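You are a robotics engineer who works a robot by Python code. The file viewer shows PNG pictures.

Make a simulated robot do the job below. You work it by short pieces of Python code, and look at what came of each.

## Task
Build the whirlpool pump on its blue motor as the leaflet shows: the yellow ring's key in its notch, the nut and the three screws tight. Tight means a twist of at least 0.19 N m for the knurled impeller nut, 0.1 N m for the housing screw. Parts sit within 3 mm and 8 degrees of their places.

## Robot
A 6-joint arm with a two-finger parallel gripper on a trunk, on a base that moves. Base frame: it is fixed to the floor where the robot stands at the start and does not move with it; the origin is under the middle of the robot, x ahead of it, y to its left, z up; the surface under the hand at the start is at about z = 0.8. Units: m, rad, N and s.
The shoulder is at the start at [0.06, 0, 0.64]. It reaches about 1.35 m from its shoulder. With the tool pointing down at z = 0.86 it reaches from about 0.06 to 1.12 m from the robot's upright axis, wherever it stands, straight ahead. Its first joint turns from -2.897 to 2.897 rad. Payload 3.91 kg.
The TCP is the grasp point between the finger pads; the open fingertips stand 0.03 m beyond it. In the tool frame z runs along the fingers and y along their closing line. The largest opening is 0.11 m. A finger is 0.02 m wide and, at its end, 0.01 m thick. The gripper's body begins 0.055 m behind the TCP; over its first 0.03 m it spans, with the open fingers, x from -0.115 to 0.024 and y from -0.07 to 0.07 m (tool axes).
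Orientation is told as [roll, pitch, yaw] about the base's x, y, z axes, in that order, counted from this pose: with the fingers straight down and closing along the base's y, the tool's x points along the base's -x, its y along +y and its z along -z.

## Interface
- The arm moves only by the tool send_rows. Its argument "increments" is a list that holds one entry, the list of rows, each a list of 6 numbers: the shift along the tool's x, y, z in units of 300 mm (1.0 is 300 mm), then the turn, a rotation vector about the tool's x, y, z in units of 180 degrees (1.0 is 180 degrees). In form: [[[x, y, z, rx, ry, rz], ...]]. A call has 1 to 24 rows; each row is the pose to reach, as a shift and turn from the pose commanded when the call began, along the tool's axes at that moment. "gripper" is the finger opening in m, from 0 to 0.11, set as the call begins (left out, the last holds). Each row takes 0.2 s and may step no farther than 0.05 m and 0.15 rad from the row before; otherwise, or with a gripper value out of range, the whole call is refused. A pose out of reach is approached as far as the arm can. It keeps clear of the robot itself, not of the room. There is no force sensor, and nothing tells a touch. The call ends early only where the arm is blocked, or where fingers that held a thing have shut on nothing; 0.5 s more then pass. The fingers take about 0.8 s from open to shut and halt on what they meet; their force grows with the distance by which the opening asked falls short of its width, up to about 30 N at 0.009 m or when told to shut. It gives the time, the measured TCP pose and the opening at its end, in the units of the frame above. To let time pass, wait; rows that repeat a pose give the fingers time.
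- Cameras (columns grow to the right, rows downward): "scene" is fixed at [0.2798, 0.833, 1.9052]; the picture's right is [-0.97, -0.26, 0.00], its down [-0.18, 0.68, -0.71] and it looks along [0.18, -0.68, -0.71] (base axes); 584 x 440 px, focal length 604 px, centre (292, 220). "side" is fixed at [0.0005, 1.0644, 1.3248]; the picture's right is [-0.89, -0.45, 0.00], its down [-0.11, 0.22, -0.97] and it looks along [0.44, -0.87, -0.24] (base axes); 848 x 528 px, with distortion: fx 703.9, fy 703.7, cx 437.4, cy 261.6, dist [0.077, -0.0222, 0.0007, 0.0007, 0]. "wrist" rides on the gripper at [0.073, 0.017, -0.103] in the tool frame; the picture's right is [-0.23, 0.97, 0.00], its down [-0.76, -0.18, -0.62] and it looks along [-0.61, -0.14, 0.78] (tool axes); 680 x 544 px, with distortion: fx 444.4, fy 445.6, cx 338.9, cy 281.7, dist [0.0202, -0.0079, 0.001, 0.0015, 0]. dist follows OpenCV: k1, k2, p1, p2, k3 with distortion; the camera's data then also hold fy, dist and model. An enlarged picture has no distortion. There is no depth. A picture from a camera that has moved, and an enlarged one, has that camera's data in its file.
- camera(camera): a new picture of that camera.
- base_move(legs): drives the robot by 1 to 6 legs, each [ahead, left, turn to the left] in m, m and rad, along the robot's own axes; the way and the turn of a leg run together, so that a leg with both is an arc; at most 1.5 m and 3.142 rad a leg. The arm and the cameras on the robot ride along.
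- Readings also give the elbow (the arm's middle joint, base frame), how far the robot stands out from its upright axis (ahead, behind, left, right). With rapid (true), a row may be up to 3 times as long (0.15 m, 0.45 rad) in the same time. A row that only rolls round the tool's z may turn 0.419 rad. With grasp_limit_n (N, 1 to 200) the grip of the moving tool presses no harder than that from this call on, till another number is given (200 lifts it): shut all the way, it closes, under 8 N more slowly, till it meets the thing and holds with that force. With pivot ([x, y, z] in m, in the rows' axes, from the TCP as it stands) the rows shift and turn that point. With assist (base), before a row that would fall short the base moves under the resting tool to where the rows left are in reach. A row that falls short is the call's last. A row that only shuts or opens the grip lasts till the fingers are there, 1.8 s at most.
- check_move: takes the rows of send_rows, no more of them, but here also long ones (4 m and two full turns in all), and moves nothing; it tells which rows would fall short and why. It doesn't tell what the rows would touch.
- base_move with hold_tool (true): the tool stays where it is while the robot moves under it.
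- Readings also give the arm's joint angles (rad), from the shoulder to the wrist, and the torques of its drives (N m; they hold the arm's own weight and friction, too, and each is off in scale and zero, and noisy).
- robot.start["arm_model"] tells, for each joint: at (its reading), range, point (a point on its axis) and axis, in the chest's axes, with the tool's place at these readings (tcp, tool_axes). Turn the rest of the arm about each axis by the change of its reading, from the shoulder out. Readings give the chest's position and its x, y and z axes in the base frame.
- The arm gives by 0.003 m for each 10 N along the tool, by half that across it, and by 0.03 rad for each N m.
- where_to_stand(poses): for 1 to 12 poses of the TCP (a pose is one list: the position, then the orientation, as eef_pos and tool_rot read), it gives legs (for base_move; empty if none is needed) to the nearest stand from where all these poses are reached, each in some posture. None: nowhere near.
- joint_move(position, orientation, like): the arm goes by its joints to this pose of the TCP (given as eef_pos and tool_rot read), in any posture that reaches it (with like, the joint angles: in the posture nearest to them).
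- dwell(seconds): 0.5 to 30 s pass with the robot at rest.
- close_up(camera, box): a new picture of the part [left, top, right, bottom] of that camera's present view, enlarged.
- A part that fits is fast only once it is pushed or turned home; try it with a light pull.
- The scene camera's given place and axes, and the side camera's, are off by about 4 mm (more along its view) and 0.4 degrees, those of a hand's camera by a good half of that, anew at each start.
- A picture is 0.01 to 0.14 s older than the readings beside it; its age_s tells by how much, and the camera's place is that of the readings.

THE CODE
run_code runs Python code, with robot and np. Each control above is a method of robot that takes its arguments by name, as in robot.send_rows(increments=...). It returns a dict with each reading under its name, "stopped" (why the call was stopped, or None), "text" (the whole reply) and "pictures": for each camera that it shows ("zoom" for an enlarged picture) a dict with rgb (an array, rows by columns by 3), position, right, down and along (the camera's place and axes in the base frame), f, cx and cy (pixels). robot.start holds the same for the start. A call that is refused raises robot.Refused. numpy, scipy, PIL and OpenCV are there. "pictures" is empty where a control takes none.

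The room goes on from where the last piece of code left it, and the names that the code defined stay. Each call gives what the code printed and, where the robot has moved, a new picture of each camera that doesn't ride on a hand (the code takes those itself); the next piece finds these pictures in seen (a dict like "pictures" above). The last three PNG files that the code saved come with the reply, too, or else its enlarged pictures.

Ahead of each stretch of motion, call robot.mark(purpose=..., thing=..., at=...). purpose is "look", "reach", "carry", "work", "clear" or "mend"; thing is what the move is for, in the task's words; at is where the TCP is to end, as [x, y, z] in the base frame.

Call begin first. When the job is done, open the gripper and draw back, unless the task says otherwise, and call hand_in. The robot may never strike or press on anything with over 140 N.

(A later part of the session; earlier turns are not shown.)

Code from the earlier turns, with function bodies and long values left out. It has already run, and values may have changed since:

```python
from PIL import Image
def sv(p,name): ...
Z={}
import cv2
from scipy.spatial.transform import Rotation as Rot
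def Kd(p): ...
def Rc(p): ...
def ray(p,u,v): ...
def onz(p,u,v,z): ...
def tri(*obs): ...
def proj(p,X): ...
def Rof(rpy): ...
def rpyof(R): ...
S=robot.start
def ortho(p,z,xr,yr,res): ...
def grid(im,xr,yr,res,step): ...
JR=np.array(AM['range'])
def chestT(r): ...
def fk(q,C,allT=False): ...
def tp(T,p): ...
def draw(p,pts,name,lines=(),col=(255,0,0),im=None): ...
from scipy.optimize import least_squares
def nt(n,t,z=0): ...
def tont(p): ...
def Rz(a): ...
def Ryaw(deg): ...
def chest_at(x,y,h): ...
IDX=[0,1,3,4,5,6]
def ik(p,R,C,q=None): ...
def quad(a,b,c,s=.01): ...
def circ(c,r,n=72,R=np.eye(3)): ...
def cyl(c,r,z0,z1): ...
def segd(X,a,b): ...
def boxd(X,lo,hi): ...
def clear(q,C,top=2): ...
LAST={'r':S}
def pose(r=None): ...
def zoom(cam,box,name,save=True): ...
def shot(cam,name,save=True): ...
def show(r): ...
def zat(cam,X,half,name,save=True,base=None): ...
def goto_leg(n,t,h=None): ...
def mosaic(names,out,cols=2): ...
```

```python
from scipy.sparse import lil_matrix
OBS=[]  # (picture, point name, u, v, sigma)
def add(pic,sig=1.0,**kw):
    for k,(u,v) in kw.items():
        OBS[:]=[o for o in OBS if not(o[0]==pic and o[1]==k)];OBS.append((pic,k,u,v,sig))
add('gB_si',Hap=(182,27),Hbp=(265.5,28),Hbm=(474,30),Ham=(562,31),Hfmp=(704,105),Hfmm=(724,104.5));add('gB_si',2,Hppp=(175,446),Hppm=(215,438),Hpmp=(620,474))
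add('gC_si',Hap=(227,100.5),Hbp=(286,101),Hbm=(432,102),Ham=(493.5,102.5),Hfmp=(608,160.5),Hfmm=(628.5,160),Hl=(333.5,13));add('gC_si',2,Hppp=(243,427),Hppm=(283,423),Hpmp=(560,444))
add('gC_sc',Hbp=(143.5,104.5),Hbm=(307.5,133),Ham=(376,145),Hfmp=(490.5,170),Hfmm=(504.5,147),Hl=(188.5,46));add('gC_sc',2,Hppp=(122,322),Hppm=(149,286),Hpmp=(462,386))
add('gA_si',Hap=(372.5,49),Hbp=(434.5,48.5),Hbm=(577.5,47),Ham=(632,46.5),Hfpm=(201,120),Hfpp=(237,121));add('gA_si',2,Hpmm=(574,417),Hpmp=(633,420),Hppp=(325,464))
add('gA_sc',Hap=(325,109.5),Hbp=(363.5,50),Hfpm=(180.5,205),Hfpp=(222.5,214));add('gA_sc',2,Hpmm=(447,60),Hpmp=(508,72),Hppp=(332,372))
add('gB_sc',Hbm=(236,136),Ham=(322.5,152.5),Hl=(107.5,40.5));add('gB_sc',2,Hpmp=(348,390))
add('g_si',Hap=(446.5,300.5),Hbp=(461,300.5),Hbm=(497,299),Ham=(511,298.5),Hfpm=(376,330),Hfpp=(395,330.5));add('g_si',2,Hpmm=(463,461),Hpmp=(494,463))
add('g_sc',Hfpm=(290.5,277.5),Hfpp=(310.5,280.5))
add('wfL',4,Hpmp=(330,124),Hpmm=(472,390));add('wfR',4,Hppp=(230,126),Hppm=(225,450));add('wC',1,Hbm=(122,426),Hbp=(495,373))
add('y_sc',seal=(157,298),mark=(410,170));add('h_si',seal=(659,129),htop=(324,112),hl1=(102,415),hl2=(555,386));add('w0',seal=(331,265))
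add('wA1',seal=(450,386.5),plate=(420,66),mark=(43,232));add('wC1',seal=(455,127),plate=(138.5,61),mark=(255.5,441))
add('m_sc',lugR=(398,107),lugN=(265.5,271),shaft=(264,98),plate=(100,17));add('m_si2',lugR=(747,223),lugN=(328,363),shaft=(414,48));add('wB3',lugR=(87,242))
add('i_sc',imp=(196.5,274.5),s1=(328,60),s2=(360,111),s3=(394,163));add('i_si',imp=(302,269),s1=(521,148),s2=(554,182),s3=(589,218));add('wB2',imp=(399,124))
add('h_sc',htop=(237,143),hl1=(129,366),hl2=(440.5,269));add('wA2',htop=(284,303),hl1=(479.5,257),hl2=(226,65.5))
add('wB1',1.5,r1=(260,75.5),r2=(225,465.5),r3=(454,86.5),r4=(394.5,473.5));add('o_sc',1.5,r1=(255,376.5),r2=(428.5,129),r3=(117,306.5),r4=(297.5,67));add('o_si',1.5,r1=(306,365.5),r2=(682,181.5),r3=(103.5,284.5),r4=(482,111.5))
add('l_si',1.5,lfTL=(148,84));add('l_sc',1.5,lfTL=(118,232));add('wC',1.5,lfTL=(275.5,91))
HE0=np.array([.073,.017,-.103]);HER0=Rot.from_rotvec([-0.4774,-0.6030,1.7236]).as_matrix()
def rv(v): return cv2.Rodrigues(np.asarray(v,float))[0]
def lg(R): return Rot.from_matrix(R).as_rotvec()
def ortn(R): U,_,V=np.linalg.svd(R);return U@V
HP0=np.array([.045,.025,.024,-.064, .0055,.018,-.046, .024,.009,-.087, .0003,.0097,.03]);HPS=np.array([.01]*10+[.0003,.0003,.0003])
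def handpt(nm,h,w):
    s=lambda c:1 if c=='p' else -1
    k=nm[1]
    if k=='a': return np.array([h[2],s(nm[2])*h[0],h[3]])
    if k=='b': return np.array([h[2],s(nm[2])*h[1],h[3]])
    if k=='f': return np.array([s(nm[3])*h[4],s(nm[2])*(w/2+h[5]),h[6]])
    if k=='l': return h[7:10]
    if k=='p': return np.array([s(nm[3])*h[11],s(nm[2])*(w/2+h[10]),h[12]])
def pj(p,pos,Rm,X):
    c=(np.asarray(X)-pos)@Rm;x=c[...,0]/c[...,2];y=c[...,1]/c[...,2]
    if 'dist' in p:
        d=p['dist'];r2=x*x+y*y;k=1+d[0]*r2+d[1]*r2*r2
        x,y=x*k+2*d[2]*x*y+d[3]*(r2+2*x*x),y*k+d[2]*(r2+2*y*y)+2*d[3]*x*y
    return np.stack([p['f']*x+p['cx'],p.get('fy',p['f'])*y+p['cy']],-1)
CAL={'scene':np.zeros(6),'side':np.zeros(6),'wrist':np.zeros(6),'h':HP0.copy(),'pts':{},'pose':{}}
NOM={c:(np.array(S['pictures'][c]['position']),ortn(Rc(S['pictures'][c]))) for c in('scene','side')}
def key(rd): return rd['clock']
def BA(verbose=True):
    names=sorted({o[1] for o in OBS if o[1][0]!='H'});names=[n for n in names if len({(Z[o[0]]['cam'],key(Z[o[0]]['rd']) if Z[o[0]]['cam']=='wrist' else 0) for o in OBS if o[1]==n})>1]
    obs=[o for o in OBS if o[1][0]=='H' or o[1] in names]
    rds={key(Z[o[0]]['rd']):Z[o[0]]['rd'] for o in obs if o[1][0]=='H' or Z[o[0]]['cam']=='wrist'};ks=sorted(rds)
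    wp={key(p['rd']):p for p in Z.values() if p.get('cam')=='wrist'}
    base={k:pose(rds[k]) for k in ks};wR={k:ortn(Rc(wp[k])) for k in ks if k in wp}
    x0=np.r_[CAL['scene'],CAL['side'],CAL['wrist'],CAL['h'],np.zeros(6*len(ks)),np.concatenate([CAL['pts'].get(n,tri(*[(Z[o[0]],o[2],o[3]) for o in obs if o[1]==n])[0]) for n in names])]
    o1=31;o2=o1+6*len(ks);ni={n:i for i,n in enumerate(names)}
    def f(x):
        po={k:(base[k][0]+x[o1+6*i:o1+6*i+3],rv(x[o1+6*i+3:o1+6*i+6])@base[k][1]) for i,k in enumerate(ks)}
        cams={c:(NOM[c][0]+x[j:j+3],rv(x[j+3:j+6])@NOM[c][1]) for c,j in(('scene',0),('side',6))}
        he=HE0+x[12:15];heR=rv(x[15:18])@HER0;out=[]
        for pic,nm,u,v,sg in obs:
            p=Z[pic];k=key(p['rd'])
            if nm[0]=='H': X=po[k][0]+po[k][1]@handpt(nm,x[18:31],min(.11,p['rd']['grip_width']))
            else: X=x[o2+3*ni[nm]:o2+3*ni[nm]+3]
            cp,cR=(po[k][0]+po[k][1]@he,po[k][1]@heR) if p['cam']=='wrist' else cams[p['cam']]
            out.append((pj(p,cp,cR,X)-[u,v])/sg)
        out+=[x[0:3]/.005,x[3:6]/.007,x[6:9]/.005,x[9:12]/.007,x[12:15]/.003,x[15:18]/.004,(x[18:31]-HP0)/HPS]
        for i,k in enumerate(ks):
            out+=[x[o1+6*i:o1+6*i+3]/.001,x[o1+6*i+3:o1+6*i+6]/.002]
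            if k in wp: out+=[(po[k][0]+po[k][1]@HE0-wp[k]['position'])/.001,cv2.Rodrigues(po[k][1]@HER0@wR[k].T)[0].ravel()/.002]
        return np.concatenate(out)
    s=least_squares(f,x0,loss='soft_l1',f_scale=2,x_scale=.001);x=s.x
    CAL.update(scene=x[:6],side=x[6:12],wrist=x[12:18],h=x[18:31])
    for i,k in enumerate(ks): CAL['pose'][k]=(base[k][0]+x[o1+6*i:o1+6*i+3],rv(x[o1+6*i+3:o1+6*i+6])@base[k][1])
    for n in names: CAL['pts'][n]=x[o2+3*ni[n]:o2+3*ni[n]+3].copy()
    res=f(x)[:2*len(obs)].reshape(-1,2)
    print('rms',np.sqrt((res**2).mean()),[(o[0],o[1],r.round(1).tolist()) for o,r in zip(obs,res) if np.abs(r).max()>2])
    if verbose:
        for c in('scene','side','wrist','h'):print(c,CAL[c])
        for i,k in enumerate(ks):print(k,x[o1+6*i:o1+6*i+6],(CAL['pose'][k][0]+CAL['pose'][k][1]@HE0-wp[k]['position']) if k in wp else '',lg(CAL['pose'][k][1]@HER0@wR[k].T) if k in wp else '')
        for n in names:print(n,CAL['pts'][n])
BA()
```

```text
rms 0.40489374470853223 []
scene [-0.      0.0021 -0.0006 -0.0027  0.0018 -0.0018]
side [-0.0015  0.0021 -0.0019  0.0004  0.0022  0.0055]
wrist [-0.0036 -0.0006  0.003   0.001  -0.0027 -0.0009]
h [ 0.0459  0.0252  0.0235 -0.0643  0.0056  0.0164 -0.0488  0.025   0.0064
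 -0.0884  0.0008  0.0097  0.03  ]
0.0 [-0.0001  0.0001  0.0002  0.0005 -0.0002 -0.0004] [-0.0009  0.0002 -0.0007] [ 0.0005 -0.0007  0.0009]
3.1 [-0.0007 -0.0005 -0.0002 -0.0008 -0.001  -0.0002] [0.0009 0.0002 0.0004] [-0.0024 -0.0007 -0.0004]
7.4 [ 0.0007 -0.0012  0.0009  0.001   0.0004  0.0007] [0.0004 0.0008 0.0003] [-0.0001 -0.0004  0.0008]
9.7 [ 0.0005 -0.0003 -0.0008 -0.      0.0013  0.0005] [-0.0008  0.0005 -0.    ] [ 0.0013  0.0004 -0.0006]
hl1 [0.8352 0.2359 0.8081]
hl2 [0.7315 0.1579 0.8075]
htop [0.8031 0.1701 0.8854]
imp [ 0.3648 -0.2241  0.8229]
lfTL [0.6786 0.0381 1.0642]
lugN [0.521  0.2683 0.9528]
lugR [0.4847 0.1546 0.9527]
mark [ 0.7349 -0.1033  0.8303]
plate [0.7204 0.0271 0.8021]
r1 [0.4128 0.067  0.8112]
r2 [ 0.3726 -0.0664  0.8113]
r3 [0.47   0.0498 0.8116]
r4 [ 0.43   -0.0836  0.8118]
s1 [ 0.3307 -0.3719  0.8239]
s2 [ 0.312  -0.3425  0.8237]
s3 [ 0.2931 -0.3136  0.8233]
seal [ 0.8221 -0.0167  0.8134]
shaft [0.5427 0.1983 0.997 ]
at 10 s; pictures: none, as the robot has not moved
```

```python
from scipy import ndimage as ndi
def bestpose(rd):
    k=key(rd)
    if k in CAL['pose']: return CAL['pose'][k]
    P,R=pose(rd);w=[p for p in Z.values() if p.get('cam')=='wrist' and key(p['rd'])==k]
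    if w:
        R2=ortn(Rc(w[0]))@HER0.T;R=rv(.5*lg(R2@R.T))@R;P=.5*(P+w[0]['position']-R@HE0)
    return P,R
def cal(p,PR=None):
    if isinstance(p,str):p=Z[p]
    if p.get('done'):return p
    q=dict(p);c=p['cam'];x=CAL[c]
    if c=='wrist':
        P,R=PR if PR is not None else bestpose(p['rd']);pos=P+R@(HE0+x[:3]);M=R@rv(x[3:])@HER0
    else: pos=NOM[c][0]+x[:3];M=rv(x[3:])@NOM[c][1]
    q.update(position=pos,right=M[:,0],down=M[:,1],along=M[:,2],done=True);return q
def pr(p,X): return pj(p,p['position'],Rc(p),X)
def edges(p,X,Xo,w,thr=2.5):
    # strongest edge along the image normal of a curve; X points, Xo points a little farther along the curve
    u=pr(p,X);t=pr(p,Xo)-u;t/=np.linalg.norm(t,axis=1,keepdims=True);n=np.stack([t[:,1],-t[:,0]],1)
    s=np.arange(-w,w+.01,.25);G=u[:,None]+s[None,:,None]*n[:,None]
    im=ndi.gaussian_filter(np.asarray(p['rgb'],float),(.8,.8,0));H,W=im.shape[:2]
    V=np.stack([ndi.map_coordinates(im[...,c],[G[...,1],G[...,0]],order=1,mode='nearest') for c in range(3)],-1)
    g=np.linalg.norm(ndi.gaussian_filter1d(V,2.5,axis=1,order=1),axis=-1)*4
    i=g.argmax(1);ok=(i>0)&(i<len(s)-1)&(g.max(1)>thr)&(u[:,0]>2)&(u[:,0]<W-3)&(u[:,1]>2)&(u[:,1]<H-3)
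    return u+s[i][:,None]*n,n,ok
def fitc(pics,c,r,fix='',w=(5,3,2),arcs=None,Rm=np.eye(3),thr=2.5,quiet=False):
    ps=[cal(p) for p in pics];x=np.r_[c,r].astype(float);free=[i for i,k in enumerate('xyzr') if k not in fix]
    def pts(x,a): return x[:3]+x[3]*np.stack([np.cos(a),np.sin(a),0*a],1)@Rm.T
    for ww in w:
        D=[]
        for j,p in enumerate(ps):
            a=np.radians(np.arange(0,360,3.) if not arcs or arcs[j] is None else np.arange(arcs[j][0],arcs[j][1],2.))
            e,n,ok=edges(p,pts(x,a),pts(x,a+.01),ww,thr);D.append((p,a[ok],e[ok],n[ok]))
        def f(y):
            xx=x.copy();xx[free]=y;return np.concatenate([((pr(p,pts(xx,a))-e)*n).sum(1) for p,a,e,n in D])
        s=least_squares(f,x[free],loss='cauchy',f_scale=.6,x_scale=.001);x[free]=s.x
    if not quiet: print('   n',[len(d[1]) for d in D],'med',np.median(np.abs(s.fun)).round(2),end=' ')
    return x
def ov(pic,circles,name=None,pts=(),gain=1,lines=()):
    p=cal(pic);im=np.clip(np.asarray(p['rgb'],float)*gain,0,255).astype(np.uint8)
    return draw(p,pts,name or pic+'.png',[circ(c[:3],c[3]) for c in circles]+list(lines),im=im)
G={}
M=CAL['pts']['shaft'][:2]
p=cal('m_si2')
def onaxis(p,u,v,c):
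    o,d=ray(p,u,v);s=((np.asarray(c)[:2]-o[:2])@d[:2])/(d[:2]@d[:2]);X=o+s*d;return np.r_[np.linalg.norm(X[:2]-np.asarray(c)[:2]),X[2]]
for nm,u,v in [('top',414,48),('thr L',396,80),('thr R',432,80),('shoulder L',387,108),('sh R',443,108),('base L',389,255),('base R',445,255),('wall o L',150,203),('wall o R',681,196),('wall i L',177,203),('wall i R',655,196),('wall bot L',153,268),('fl L',108,268),('fl R',724,262)]:print(nm,onaxis(p,u,v,M))
G['wo']=fitc(['m_si2','m_sc','wB3'],[*M,.964],.056);print('wall out',G['wo'])
G['wi']=fitc(['m_si2','m_sc','wB3'],[*M,.964],.0505);print('wall in',G['wi'])
G['seal']=fitc(['y_sc','h_si','wA1','wC1'],CAL['pts']['seal'],.0125);print('seal',G['seal'])
G['seali']=fitc(['y_sc','h_si','wA1','wC1'],CAL['pts']['seal'],.0065);print('seali',G['seali'])
c=onz(cal('wC1'),378,420,.8303)
G['ro']=fitc(['y_sc','wA1','wC1'],c,.049,w=(8,5,3,2));print('ring o',G['ro'])
G['ri']=fitc(['y_sc','wA1','wC1'],G['ro'][:3],.040,w=(8,5,3,2));print('ring i',G['ri'])
c=onz(cal('wB1'),334,290,.814)
G['oo']=fitc(['o_sc','wB1'],c,.061,fix='z',w=(8,5,3,2));print('o o',G['oo'])
G['oi']=fitc(['o_sc','wB1'],G['oo'][:3],.057,fix='z',w=(5,3,2));print('o i',G['oi'])
G['hub']=fitc(['i_sc','i_si','wB2'],CAL['pts']['imp'],.012);print('hub',G['hub'])
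G['disc']=fitc(['i_sc','i_si','wB2'],[*CAL['pts']['imp'][:2],.803],.038);print('disc',G['disc'])
ov('m_si2',[G['wo'],G['wi']]);ov('y_sc',[G[k] for k in('seal','seali','ro','ri')]);ov('o_si',[G['oo'],G['oi']]);
```

```text
top [0.0001 0.997 ]
thr L [0.0041 0.9898]
thr R [0.0037 0.9896]
shoulder L [0.0061 0.9835]
sh R [0.0059 0.9832]
base L [0.0064 0.9499]
base R [0.0058 0.9495]
wall o L [0.0575 0.9645]
wall o R [0.0573 0.9628]
wall i L [0.0518 0.9641]
wall i R [0.0517 0.9627]
wall bot L [0.0573 0.9496]
fl L [0.067  0.9503]
fl R [0.0666 0.9477]
   n [110, 119, 56] med 0.25 wall out [0.5427 0.1987 0.9638 0.0574]
   n [102, 118, 56] med 0.28 wall in [0.5427 0.1988 0.9629 0.0518]
   n [120, 120, 120, 120] med 0.47 seal [ 0.8223 -0.0171  0.8127  0.0135]
   n [120, 120, 120, 120] med 0.26 seali [ 0.8222 -0.0171  0.8122  0.0062]
   n [92, 72, 87] med 0.73 ring o [ 0.7815 -0.1084  0.8291  0.0467]
   n [114, 94, 120] med 0.24 ring i [ 0.7805 -0.1127  0.8299  0.0422]
   n [120, 120] med 0.55 o o [ 0.4215 -0.0088  0.814   0.0627]
   n [120, 120] med 0.54 o i [ 0.4215 -0.0084  0.814   0.0574]
   n [120, 120, 120] med 0.25 hub [ 0.3646 -0.2242  0.8227  0.012 ]
   n [115, 99, 86] med 0.25 disc [ 0.3646 -0.224   0.8028  0.0389]
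at 10 s; pictures: m_si2.png, y_sc.png, o_si.png
```

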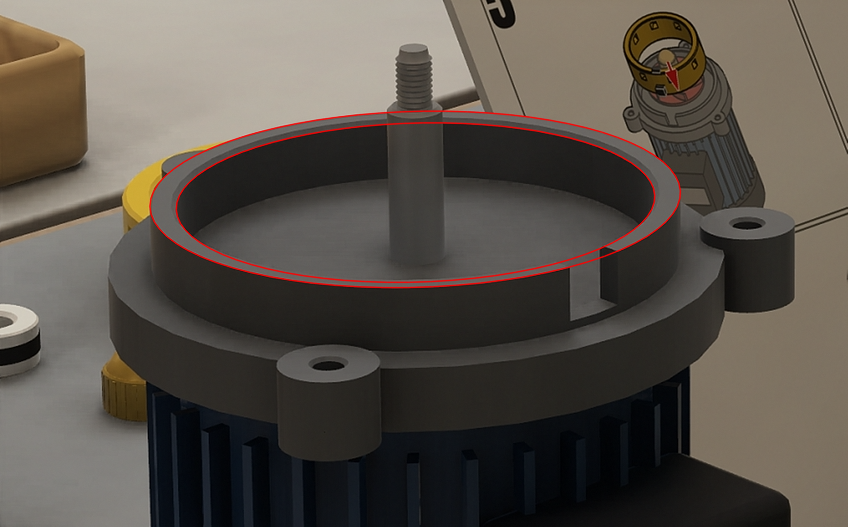

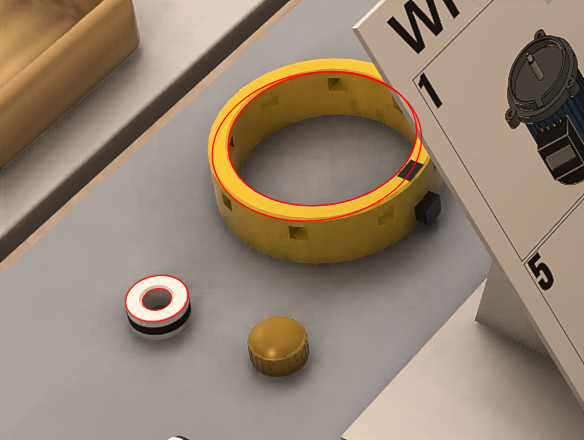

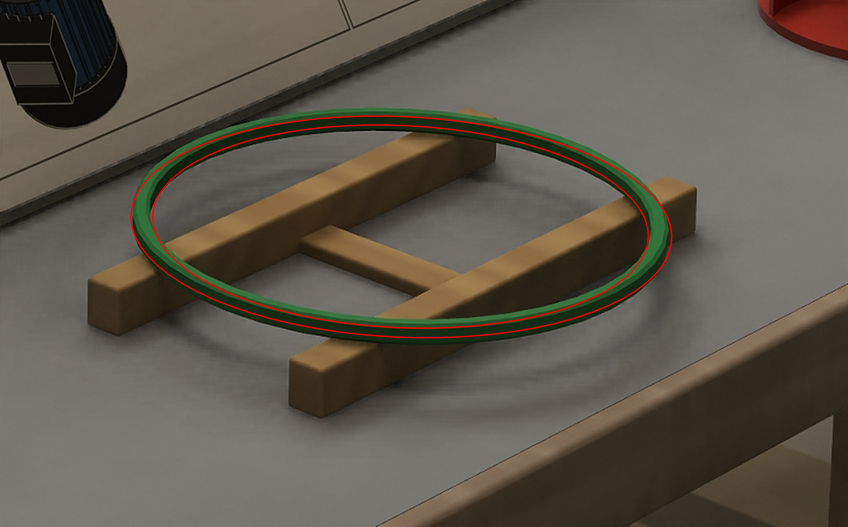

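```python
M=np.array([.5427,.1987,0])
CMD={'P':CAL['pose'][9.7][0].copy(),'R':CAL['pose'][9.7][1].copy()}
LOG=[]
def dense(wps,blend=.06):
    W=[(CMD['P'],CMD['R'])]
    for w in wps: W.append((np.array(w[0],float),W[-1][1] if w[1] is None else w[1]))
    def mix(a,b,s): return (a[0]+(b[0]-a[0])*s,rv(s*lg(b[1]@a[1].T))@a[1])
    L=[max(np.linalg.norm(W[i+1][0]-W[i][0]),1e-9) for i in range(len(W)-1)]
    bl=[blend]*len(W) if np.isscalar(blend) else [0]+list(blend)+[0]
    out=[];cur=W[0]
    for i in range(1,len(W)):
        if i<len(W)-1:
            a=mix(W[i],W[i-1],min(.5 if i>1 else .9,bl[i]/L[i-1]));b=mix(W[i],W[i+1],min(.5 if i<len(W)-2 else .9,bl[i]/L[i]))
            out+=[mix(cur,a,s) for s in np.linspace(0,1,60,endpoint=False)]
            out+=[mix(mix(a,W[i],s),mix(W[i],b,s),s) for s in np.linspace(0,1,40,endpoint=False)];cur=b
        else: out+=[mix(cur,W[i],s) for s in np.linspace(0,1,61)]
    return out,mix
def plan(wps,v=.047,w=.14,blend=.06,acc=.34):
    D,mix=dense(wps,blend)
    ds=np.array([max(np.linalg.norm(b[0]-a[0])/v,np.linalg.norm(lg(b[1]@a[1].T))/w) for a,b in zip(D,D[1:])])+1e-9;s=np.r_[0,np.cumsum(ds)]
    n=1
    while True:
        k=np.arange(n);sp=np.minimum(1,np.minimum((k+1)*acc,(n-k-.4)*acc))
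        if sp.sum()>=s[-1]:break
        n+=1
    ss=np.cumsum(sp)/sp.sum()*s[-1];out=[]
    for x in ss:
        i=min(np.searchsorted(s,x,'right')-1,len(ds)-1);out.append(mix(D[i],D[i+1],min(1,(x-s[i])/ds[i])))
    return out
def check(rows,skip=()):
    r=LAST['r'];C=chestT(r);q=np.array(r['joint angles']);worst={};lim=9
    for P,R in rows:
        q,e=ik(P,R,C,q);lim=min(lim,np.min(np.minimum(q-JR[:,0],JR[:,1]-q)[IDX]))
        if e>1e-3: print('IK fail',P)
        for d,a,b in clear(q,C,4): worst[(a,b)]=min(worst.get((a,b),9),d)
    ws=sorted((d,k) for k,d in worst.items() if k[1] not in skip)[:3];print('rows',len(rows),'limit margin',round(lim,2),'q end',q.round(2),ws);return min(ws[0][0],lim)
def send(rows,grip=None,quiet=False,**kw):
    for i in range(0,len(rows),24):
        ch=rows[i:i+24];P0,R0_=CMD['P'],CMD['R']
        inc=[[float(x) for x in np.r_[R0_.T@(P-P0)/.3,lg(R0_.T@R)/np.pi]] for P,R in ch]
        a=dict(kw)
        if grip is not None and i==0:a['gripper']=float(grip)
        r=robot.send_rows(increments=[inc],**a);LAST['r']=r;CMD['P'],CMD['R']=ch[-1][0].copy(),ch[-1][1].copy();LOG.append((r['clock'],CMD['P'],CMD['R'],*pose(r),r['stopped']))
        r.pop('pictures',None)
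        if r['stopped']: print('STOPPED',r['text']);break
    if not quiet:
        show(r);P,R=pose(r);print(' err',(P-CMD['P'])*1000,lg(R@CMD['R'].T))
    return r
def go(wps,grip=None,minc=.012,skip=(),v=.047,w=.14,blend=.06,**kw):
    rows=plan(wps,v,w,blend);c=check(rows,skip)
    assert c>minc,'too close'
    return send(rows,grip,**kw)
def gripto(g,**kw): return send([(CMD['P'],CMD['R'])],g,**kw)
def V(xy,z): return np.array([xy[0],xy[1],z])
def mark(purpose,thing,at): robot.mark(purpose=purpose,thing=thing,at=[round(float(a),4) for a in at])
RS=Ryaw(-90)
mark('reach','shaft seal',V(G['seal'],.833))
r=go([(V(G['seal'],1.0),RS),(V(G['seal'],.865),RS)],grip=.048,blend=.1)
shot('wrist','wD');zat('wrist',G['seal'][:3],110,'wD1');zat('scene',V(G['seal'],.88),49,'gD_sc')
```

```text
rows 11 limit margin 0.14 q end [ 0.13 -0.01  0.    1.97 -0.    1.18 -0.14] [(0.064, ('body', 'leaflet')), (0.085, ('wr', 'leaflet')), (0.095, ('cam', 'housing'))]
t 12.9 stop None pos [0.8233, -0.0168, 0.865] rot [0.003, -0.002, -1.574] grip 0.0475 
 q [0.129, -0.019, 0.0, 1.972, 0.003, 1.183, -0.14] tq [0.34, -25.11, 0.44, -20.62, 0.17, 0.0, 0.11] base [0.9049, 0.6017, -1.582]
 err [1.0323 0.3494 0.    ] [-0.002  -0.003  -0.0032]
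at 13 s; pictures: scene, side, wD.png, wD1.png, gD_sc.png
```

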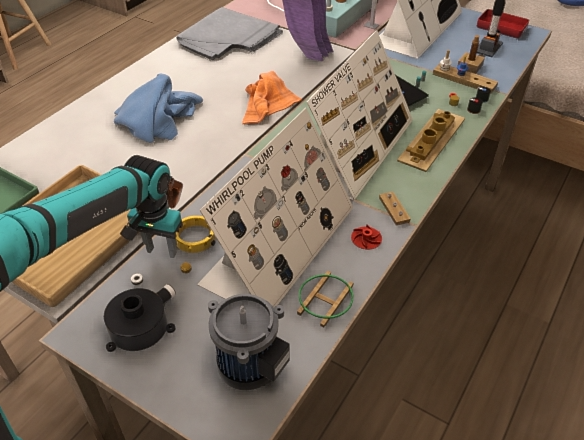

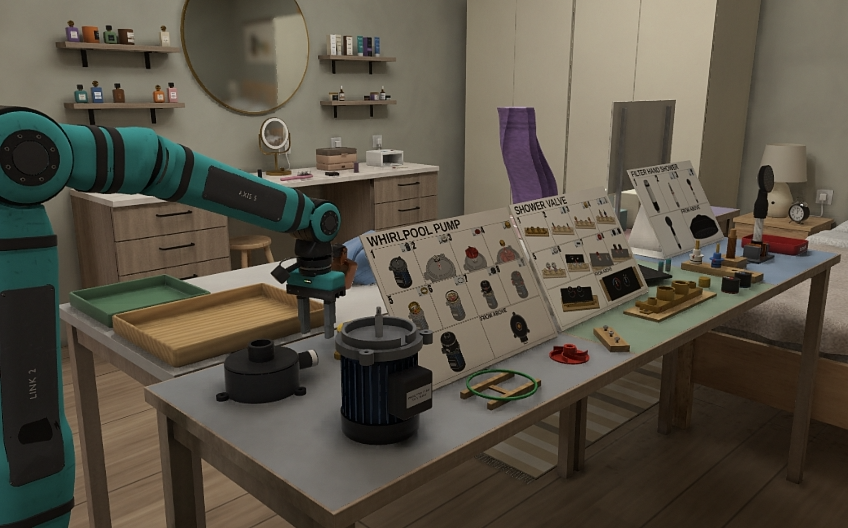

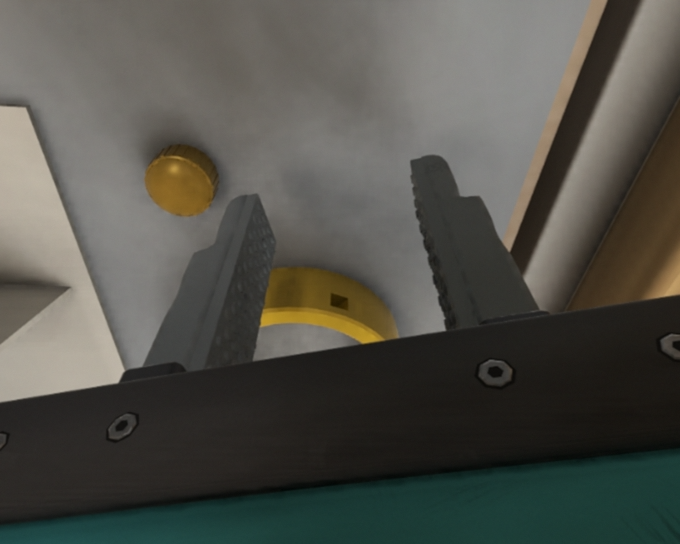

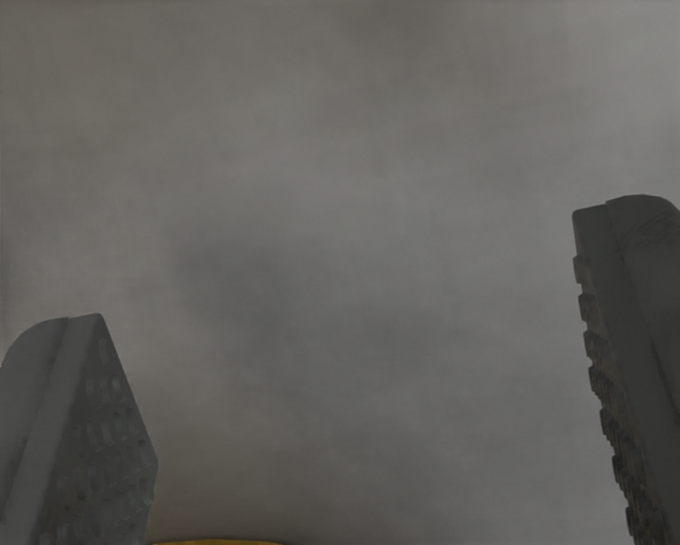

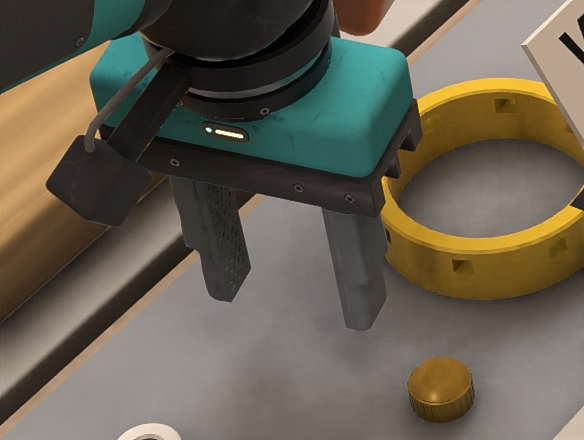

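```python
zoom('scene',[100,240,197,313],'y2_sc');zoom('side',[205,325,350,412],'h2_si')
a=np.asarray(S['pictures']['scene']['rgb'],float);b=np.asarray(seen['scene']['rgb'],float)
Image.fromarray(np.clip(np.abs(a-b)*2,0,255).astype(np.uint8)).resize((1168,880)).save('d.png')
```

```text
at 13 s; pictures: y2_sc.png, h2_si.png, d.png
```

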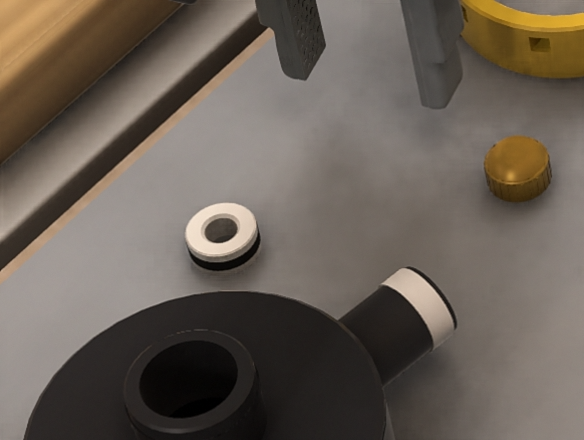

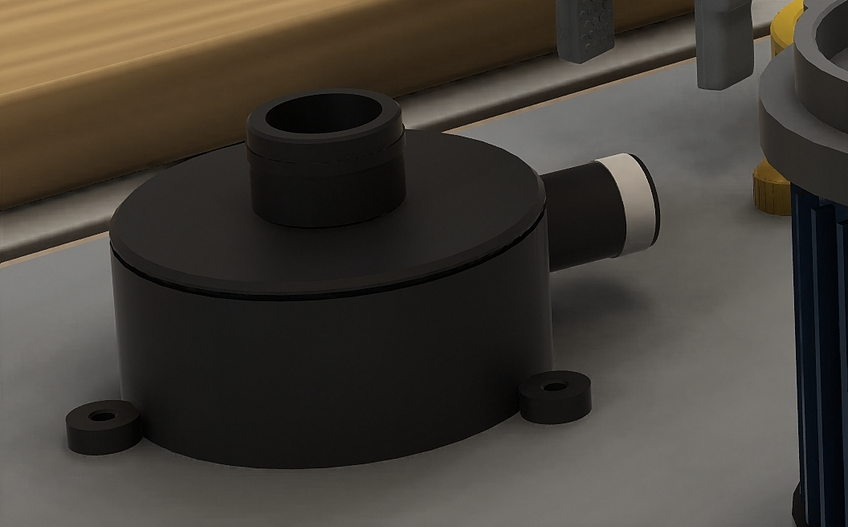

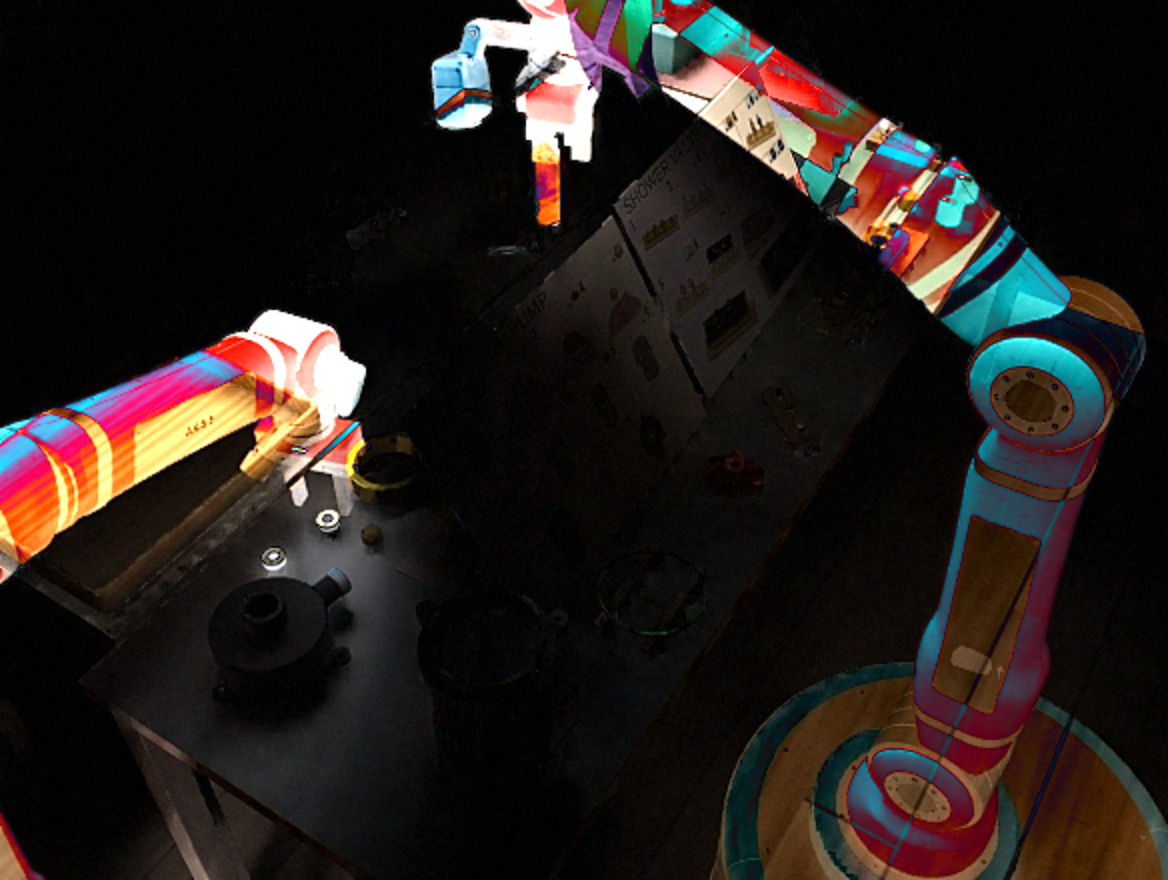

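```python
p=zoom('scene',[100,240,197,313],'y3_sc',False)
A=cv2.resize(np.asarray(Z['y_sc']['rgb'])[255:355,107:207],None,fx=5,fy=5,interpolation=cv2.INTER_CUBIC)
B=cv2.resize(np.asarray(p['rgb'])[187:287,171:271],None,fx=5,fy=5,interpolation=cv2.INTER_CUBIC)
mosaic([A,B],'d.png')
c=onz(cal(p),221,229,.8127);print(c)
print(fitc(['y3_sc'],c,.0135,fix='z'));print(fitc(['y_sc'],G['seal'][:3],.0135,fix='z'))
print(fitc(['y3_sc'],V(c,.8122),.0062,fix='z'));print(fitc(['y_sc'],G['seali'][:3],.0062,fix='z'))
```

```text
[0.8599 0.0535 0.8127]
   n [120] med 0.22 [0.8602 0.0535 0.8127 0.0134]
   n [120] med 0.04 [ 0.8223 -0.017   0.8127  0.0134]
   n [120] med 0.0 [0.8601 0.0537 0.8122 0.0063]
   n [120] med 0.01 [ 0.8223 -0.0169  0.8122  0.0063]
at 13 s; pictures: d.png
```

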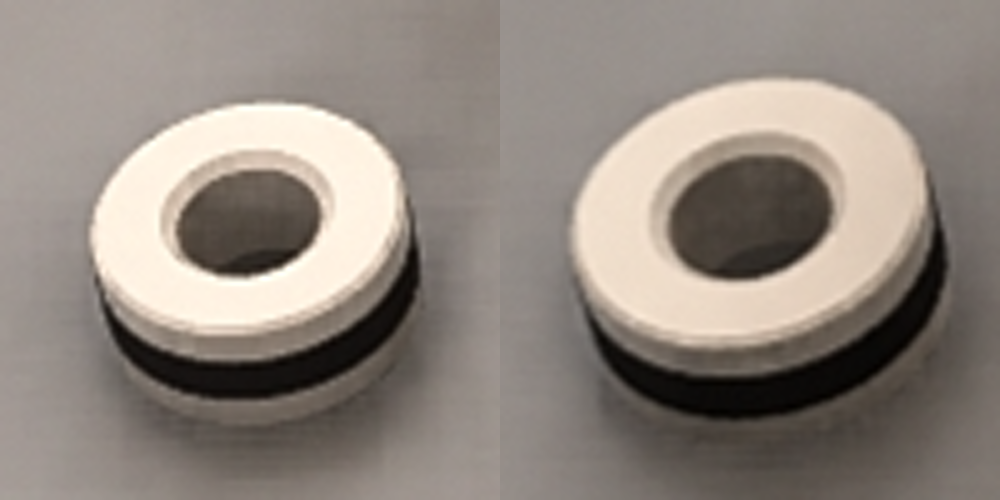

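```python
add('gD_sc',Hbp=(175,162.5),Hbm=(298.5,188),Ham=(350,198.5),Hl=(209,129.5))
s=np.array([.8602,.0535,0])
mark('reach','shaft seal',V(s,.8335))
r=go([(V(s,.865),RS),(V(s,.8335),RS)],blend=.014,v=.03)
shot('wrist','wE');zat('wrist',V(s,.812),110,'wE1')
print(fitc(['wE1'],V(s,.8127),.0134,fix='z',w=(12,8,4)))
```

```text
rows 6 limit margin 0.43 q end [ 0.07 -0.12  0.    2.14  0.    1.12 -0.09] [(0.038, ('body', 'housing')), (0.051, ('cam', 'housing')), (0.087, ('wr', 'leaflet'))]
t 14.6 stop None pos [0.8604, 0.0537, 0.8359] rot [0.003, -0.002, -1.574] grip 0.0475 
 q [0.073, -0.127, 0.0, 2.14, 0.003, 1.124, -0.084] tq [1.15, -16.85, 0.5, -19.47, 0.2, -0.16, 0.02] base [0.9049, 0.6017, -1.582]
 err [0.2 0.2 2.4] [-0.002  -0.003  -0.0032]
   n [120] med 0.19 [0.8599 0.0541 0.8127 0.0134]
at 15 s; pictures: scene, side, wE.png, wE1.png
```

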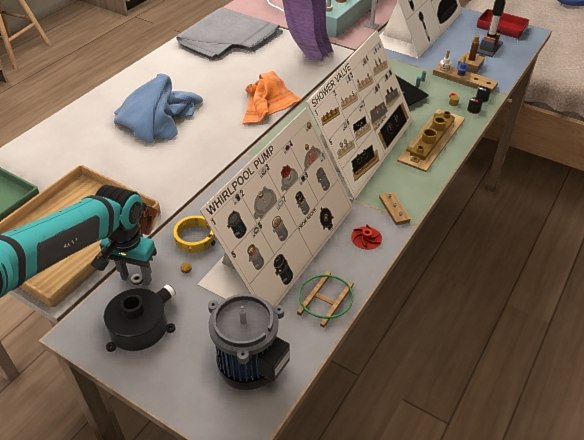

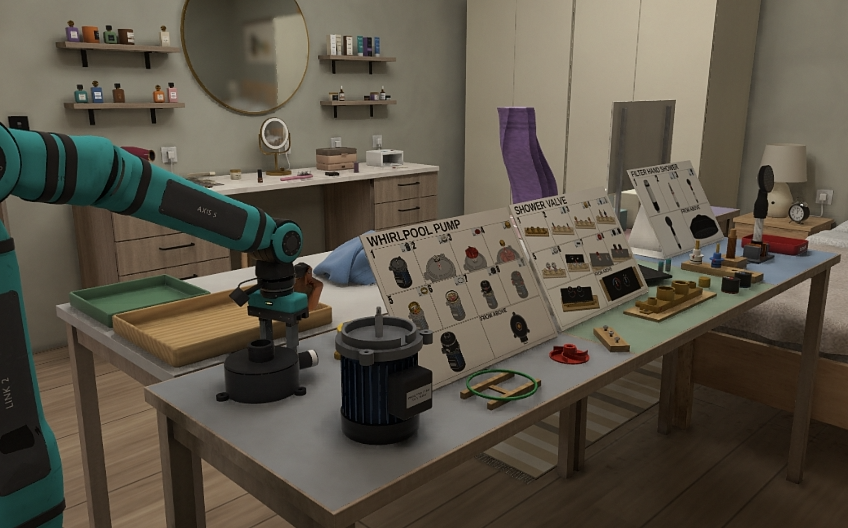

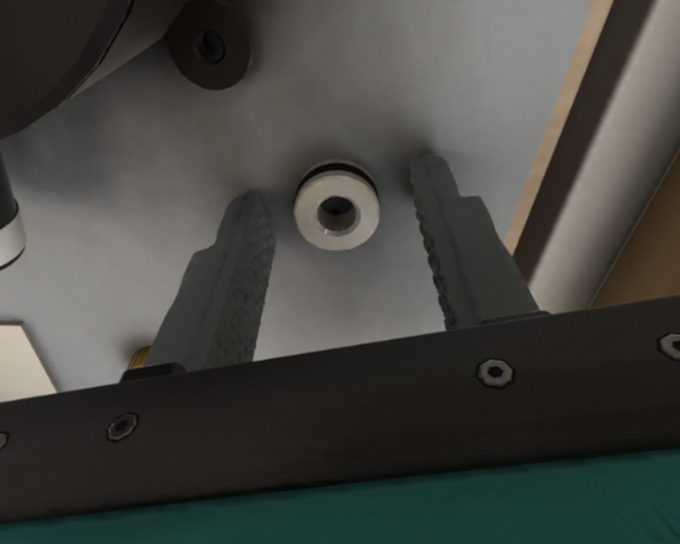

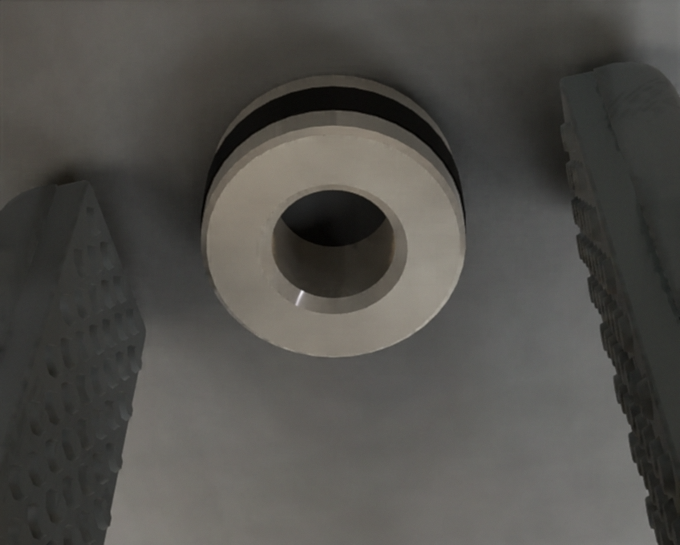

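```python
r=gripto(0)
mark('carry','shaft seal',V(M,.983))
r=go([(V([.85,.08],1.0),RS),(V([.70,.19],1.07),RS),(V(M,1.07),RS),(V(M,1.040),RS)],blend=[.08,.06,.025])
shot('wrist','wF');zat('wrist',V(M,1.005),110,'wF1');zat('side',V(M,1.01),71,'F_si');zat('scene',V(M,1.01),49,'F_sc',False)
```

```text
t 15.2 stop None pos [0.8601, 0.0538, 0.8356] rot [0.003, -0.001, -1.574] grip 0.026 
 q [0.075, -0.126, 0.0, 2.14, 0.003, 1.124, -0.086] tq [1.24, -16.93, 0.65, -19.75, 0.16, -0.02, 0.03] base [0.9049, 0.6017, -1.582]
 err [-0.1  0.3  2.1] [-0.001  -0.003  -0.0032]
rows 14 limit margin 0.43 q end [ 0.8  -0.17  0.    1.8   0.    1.51 -0.81] [(0.03, ('brown', 'leaflet')), (0.047, ('body', 'housing')), (0.061, ('body', 'leaflet'))]
t 18.6 stop None pos [0.5423, 0.1999, 1.0412] rot [-0.003, 0.0, -1.574] grip 0.026 
 q [0.801, -0.173, 0.0, 1.799, 0.0, 1.515, -0.81] tq [0.96, -15.57, 0.58, -20.69, 0.28, -0.09, 0.03] base [0.9049, 0.6017, -1.582]
 err [-0.4  1.2  1.2] [ 0.      0.003  -0.0032]
at 19 s; pictures: scene, side, wF.png, wF1.png, F_si.png
```

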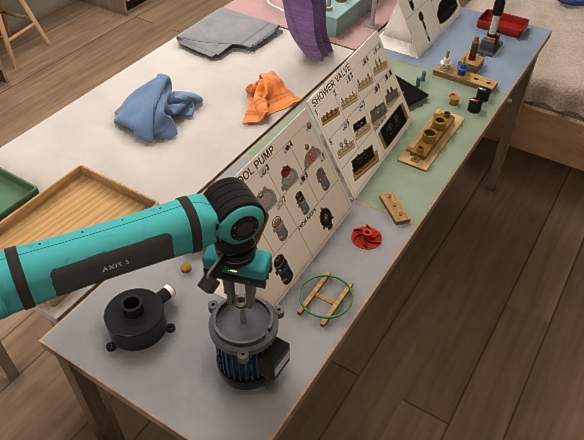

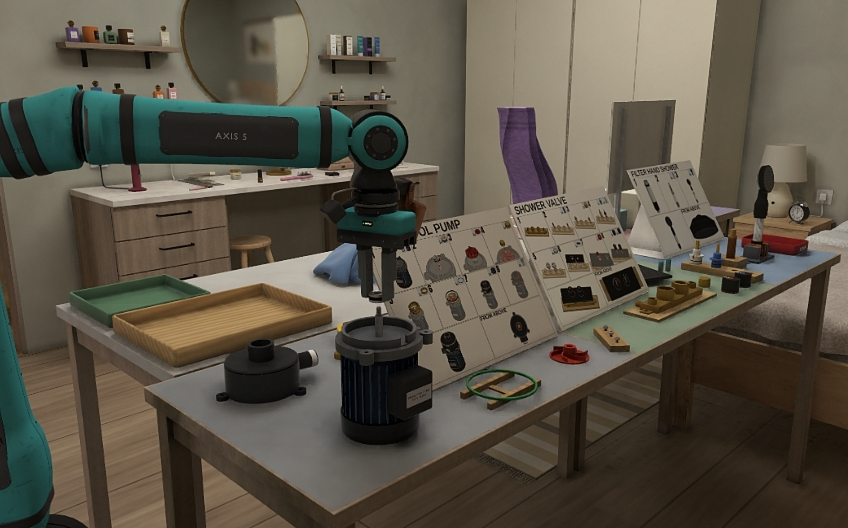

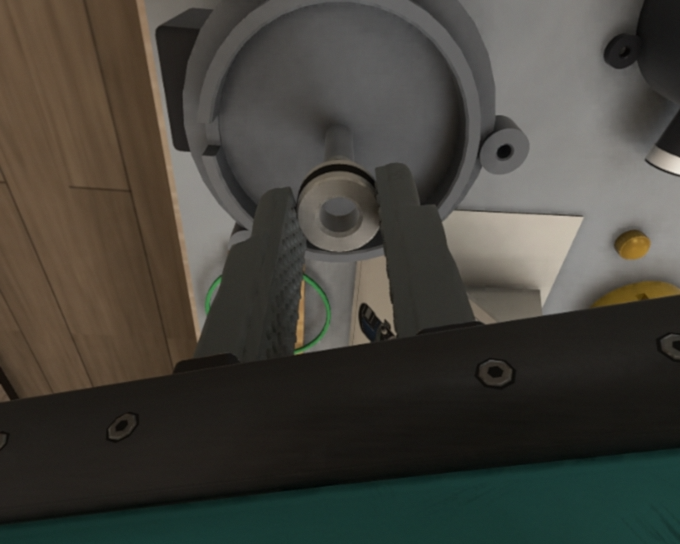

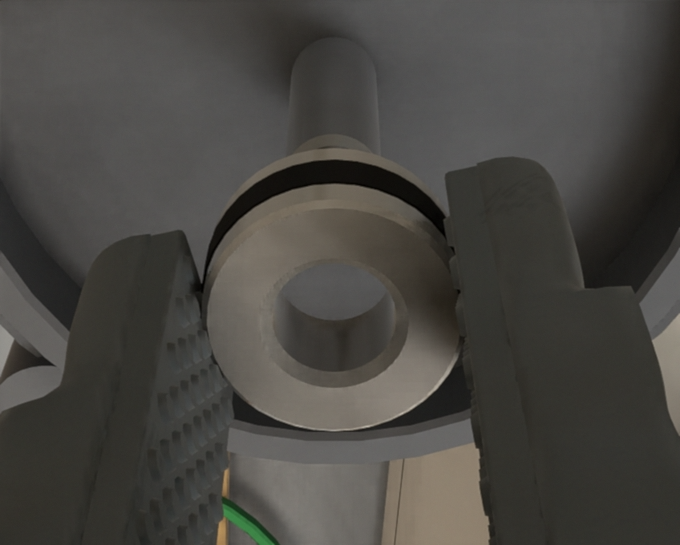

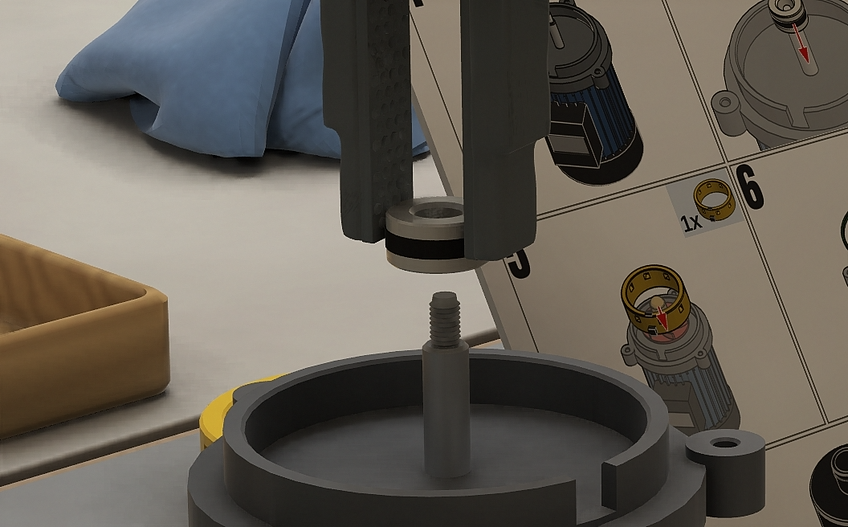

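```python
zoom('wrist',[450,10,680,250],'wF2');zoom('wrist',[150,0,500,280],'wF3');zat('side',V(M,1.10),71,'gF_si');zat('scene',V(M,1.10),49,'gF_sc',False)
print(fitc(['F_si','F_sc'],V(M,1.018),.0074,w=(6,4,3)))
print(fitc(['F_si','F_sc'],V(M,1.018),.0134,w=(6,4,3)))
print(fitc(['wF1'],V(M,1.018),.0134,fix='r',w=(12,6,4)))
print(fitc(['wF3'],V(M,.9629),.0518,fix='z',w=(6,4,3)))
print(fitc(['wF3'],V(M,.9638),.0574,fix='z',w=(6,4,3)))
```

```text
n [105, 120] med 0.36 [0.5441 0.1979 1.0178 0.0074]
   n [56, 83] med 1.02 [0.5422 0.1988 1.0176 0.0153]
   n [107] med 0.26 [0.5422 0.1994 1.0197 0.0134]
   n [98] med 0.63 [0.5423 0.1976 0.9629 0.0523]
   n [79] med 0.25 [0.5416 0.198  0.9638 0.0572]
at 19 s; pictures: wF2.png, wF3.png, gF_si.png
```

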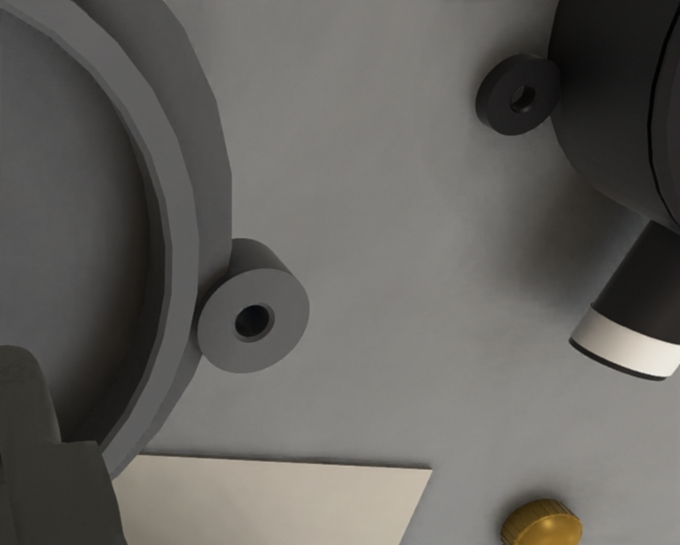

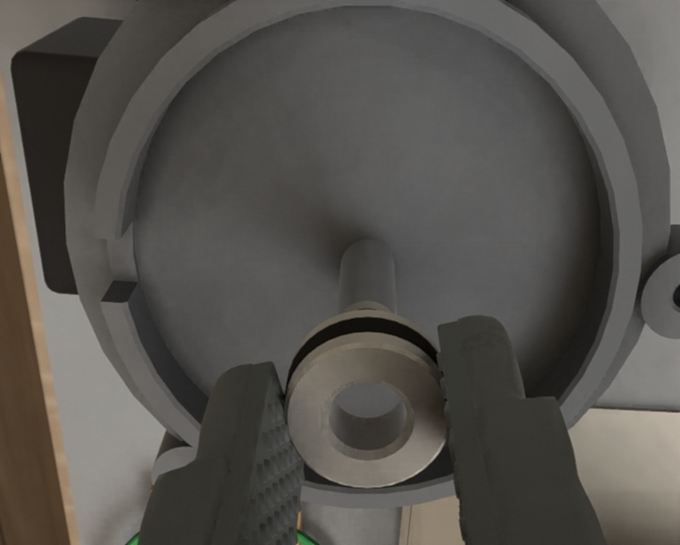

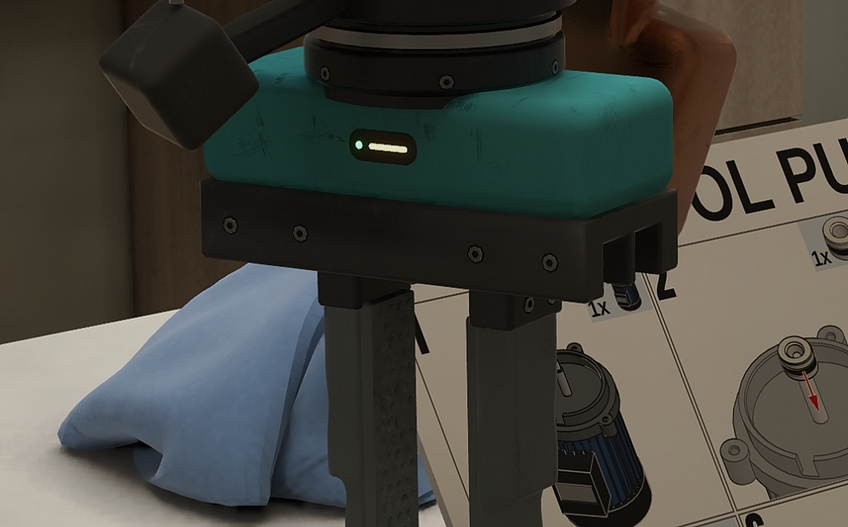

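```python
add('gF_si',Hap=(230,225.5),Hbp=(300,233.5),Hbm=(475.5,254),Ham=(549,262.5),Hl=(359,145))
add('wF2',plate=(432.5,469),hl2=(523,98))
def addc(pic,name,c,r,sig=.7,fix='z',**kw):
    x=fitc([pic],c,r,fix=fix,**kw);u=pr(cal(pic),x[:3]);add(pic,sig,**{name:tuple(u)});print(pic,name,x,u.round(1));return x
c=onz(cal('wF2'),254,320,.9528)
addc('wF2','lugF',c,.0105);addc('m_sc','lugF',c,.0105)
for k in('F_si','F_sc'):addc(k,'sealF',[.5441,.1979,1.0178],.0074)
addc('wF1','sealF',onz(cal('wF1'),333,322,1.0178),.0074,sig=1.5,w=(6,4,3),thr=1)
for k in('wF3','m_sc','m_si2','F_si','F_sc','wB3'):addc(k,'wall',V(M,.9638),.0574,w=(6,4,3),thr=1.2)
BA()
```

```text
n [120] med 0.02 wF2 lugF [0.6109 0.1759 0.9528 0.0105] [252.6 322.2]
   n [120] med 0.21 m_sc lugF [0.6125 0.1765 0.9528 0.0105] [156.3  89.4]
   n [116] med 0.49 F_si sealF [0.5443 0.1977 1.0178 0.007 ] [439.3 215.6]
   n [120] med 0.26 F_sc sealF [0.5441 0.1979 1.0178 0.0074] [279.4 205.6]
   n [120] med 0.2 wF1 sealF [0.5419 0.198  1.0178 0.0077] [333.6 324.7]
   n [85] med 0.26 wF3 wall [0.5416 0.198  0.9638 0.0572] [366.8 290.7]
   n [120] med 0.2 m_sc wall [0.5429 0.1986 0.9638 0.0574] [266.4 137.6]
   n [113] med 0.25 m_si2 wall [0.5427 0.1988 0.9638 0.0573] [415.7 194.3]
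   n [117] med 0.23 F_si wall [0.5427 0.1989 0.9638 0.0574] [446.2 418.1]
   n [88] med 0.25 F_sc wall [0.5428 0.1987 0.9638 0.0574] [292.4 312.5]
   n [56] med 0.24 wB3 wall [0.5426 0.1988 0.9638 0.0574] [349.1 -32.2]
rms 0.42890130579067226 []
scene [-0.0005  0.0024  0.0001 -0.0028  0.0024 -0.0011]
side [-0.0026  0.0025 -0.0019  0.0001  0.0026  0.0061]
wrist [-0.0035 -0.0006  0.0028  0.0011 -0.0021 -0.001 ]
h [ 0.0459  0.0252  0.0234 -0.0644  0.0056  0.0164 -0.0488  0.0249  0.0064
 -0.0885  0.0009  0.0097  0.03  ]
0.0 [-0.0002 -0.      0.0003  0.0006 -0.0003 -0.0003] [-0.001   0.0001 -0.0006] [ 0.0006 -0.0007  0.0009]
3.1 [-0.0009 -0.0003 -0.0003 -0.0008 -0.0011  0.0002] [0.0007 0.0003 0.0002] [-0.0023 -0.0008  0.    ]
7.4 [ 0.0004 -0.0014  0.0009  0.0003  0.0005  0.0003] [0.0002 0.0007 0.0002] [-0.0008 -0.0003  0.0004]
9.7 [ 0.0005 -0.0002 -0.0008 -0.0004  0.0019  0.0005] [-0.0007  0.0006 -0.0002] [ 0.0009  0.001  -0.0006]
12.9 [-0.0001 -0.0009 -0.0003 -0.0005 -0.     -0.0008] [-0.0005  0.0002  0.0005] [0.0007 0.0002 0.0008]
18.6 [ 0.0008 -0.0003 -0.      0.0008 -0.0021  0.0001] [0.0011 0.0009 0.0002] [0.0025 0.0011 0.0004]
hl1 [0.8349 0.2361 0.8078]
hl2 [0.7311 0.158  0.8071]
htop [0.8028 0.1703 0.8851]
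imp [ 0.3644 -0.2243  0.8229]
lfTL [0.6784 0.0382 1.0641]
lugF [0.6123 0.1759 0.9517]
lugN [0.5205 0.2684 0.9526]
lugR [0.4845 0.1543 0.9525]
mark [ 0.7347 -0.1031  0.8303]
plate [0.7201 0.0274 0.8022]
r1 [0.4124 0.0667 0.811 ]
r2 [ 0.3722 -0.0666  0.8112]
r3 [0.4696 0.0495 0.8113]
r4 [ 0.4296 -0.0838  0.8116]
s1 [ 0.3304 -0.3722  0.8239]
s2 [ 0.3117 -0.3428  0.8238]
s3 [ 0.2928 -0.314   0.8233]
seal [ 0.8218 -0.0165  0.8131]
sealF [0.5432 0.1987 1.0182]
shaft [0.5423 0.1983 0.9968]
wall [0.5425 0.1985 0.9634]
at 19 s; pictures: none, as the robot has not moved
```

```python
M=np.array([.5424,.1984,0])
c=CMD['P']+[-.0007,-.0004,0]
mark('carry','shaft seal',V(c,.982))
r=go([(V(c,1.035),RS),(V(c,.982),RS)],v=.008,blend=.002)
shot('wrist','wG');zat('side',V(M,.98),71,'G_si');zat('scene',V(M,.97),49,'G_sc')
print(fitc(['G_si','G_sc'],V(M,.962),.0074,w=(6,4,3)))
```

```text
rows 10 limit margin 0.5 q end [ 0.8  -0.16  0.    1.9  -0.    1.4  -0.81] [(0.037, ('body', 'motor')), (0.062, ('brown', 'motor')), (0.067, ('brown', 'leaflet'))]
t 20.9 stop None pos [0.5426, 0.1982, 0.9861] rot [-0.001, 0.002, -1.574] grip 0.026 
 q [0.799, -0.168, 0.0, 1.899, 0.0, 1.41, -0.808] tq [-0.04, -14.21, 0.18, -20.21, 0.54, -0.28, 0.05] base [0.9049, 0.6017, -1.582]
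 err [ 0.6 -0.1  4.1] [ 0.002   0.001  -0.0032]
   n [87, 85] med 0.48 [0.5433 0.1967 0.9603 0.0068]
at 21 s; pictures: scene, side, wG.png, G_si.png, G_sc.png
```

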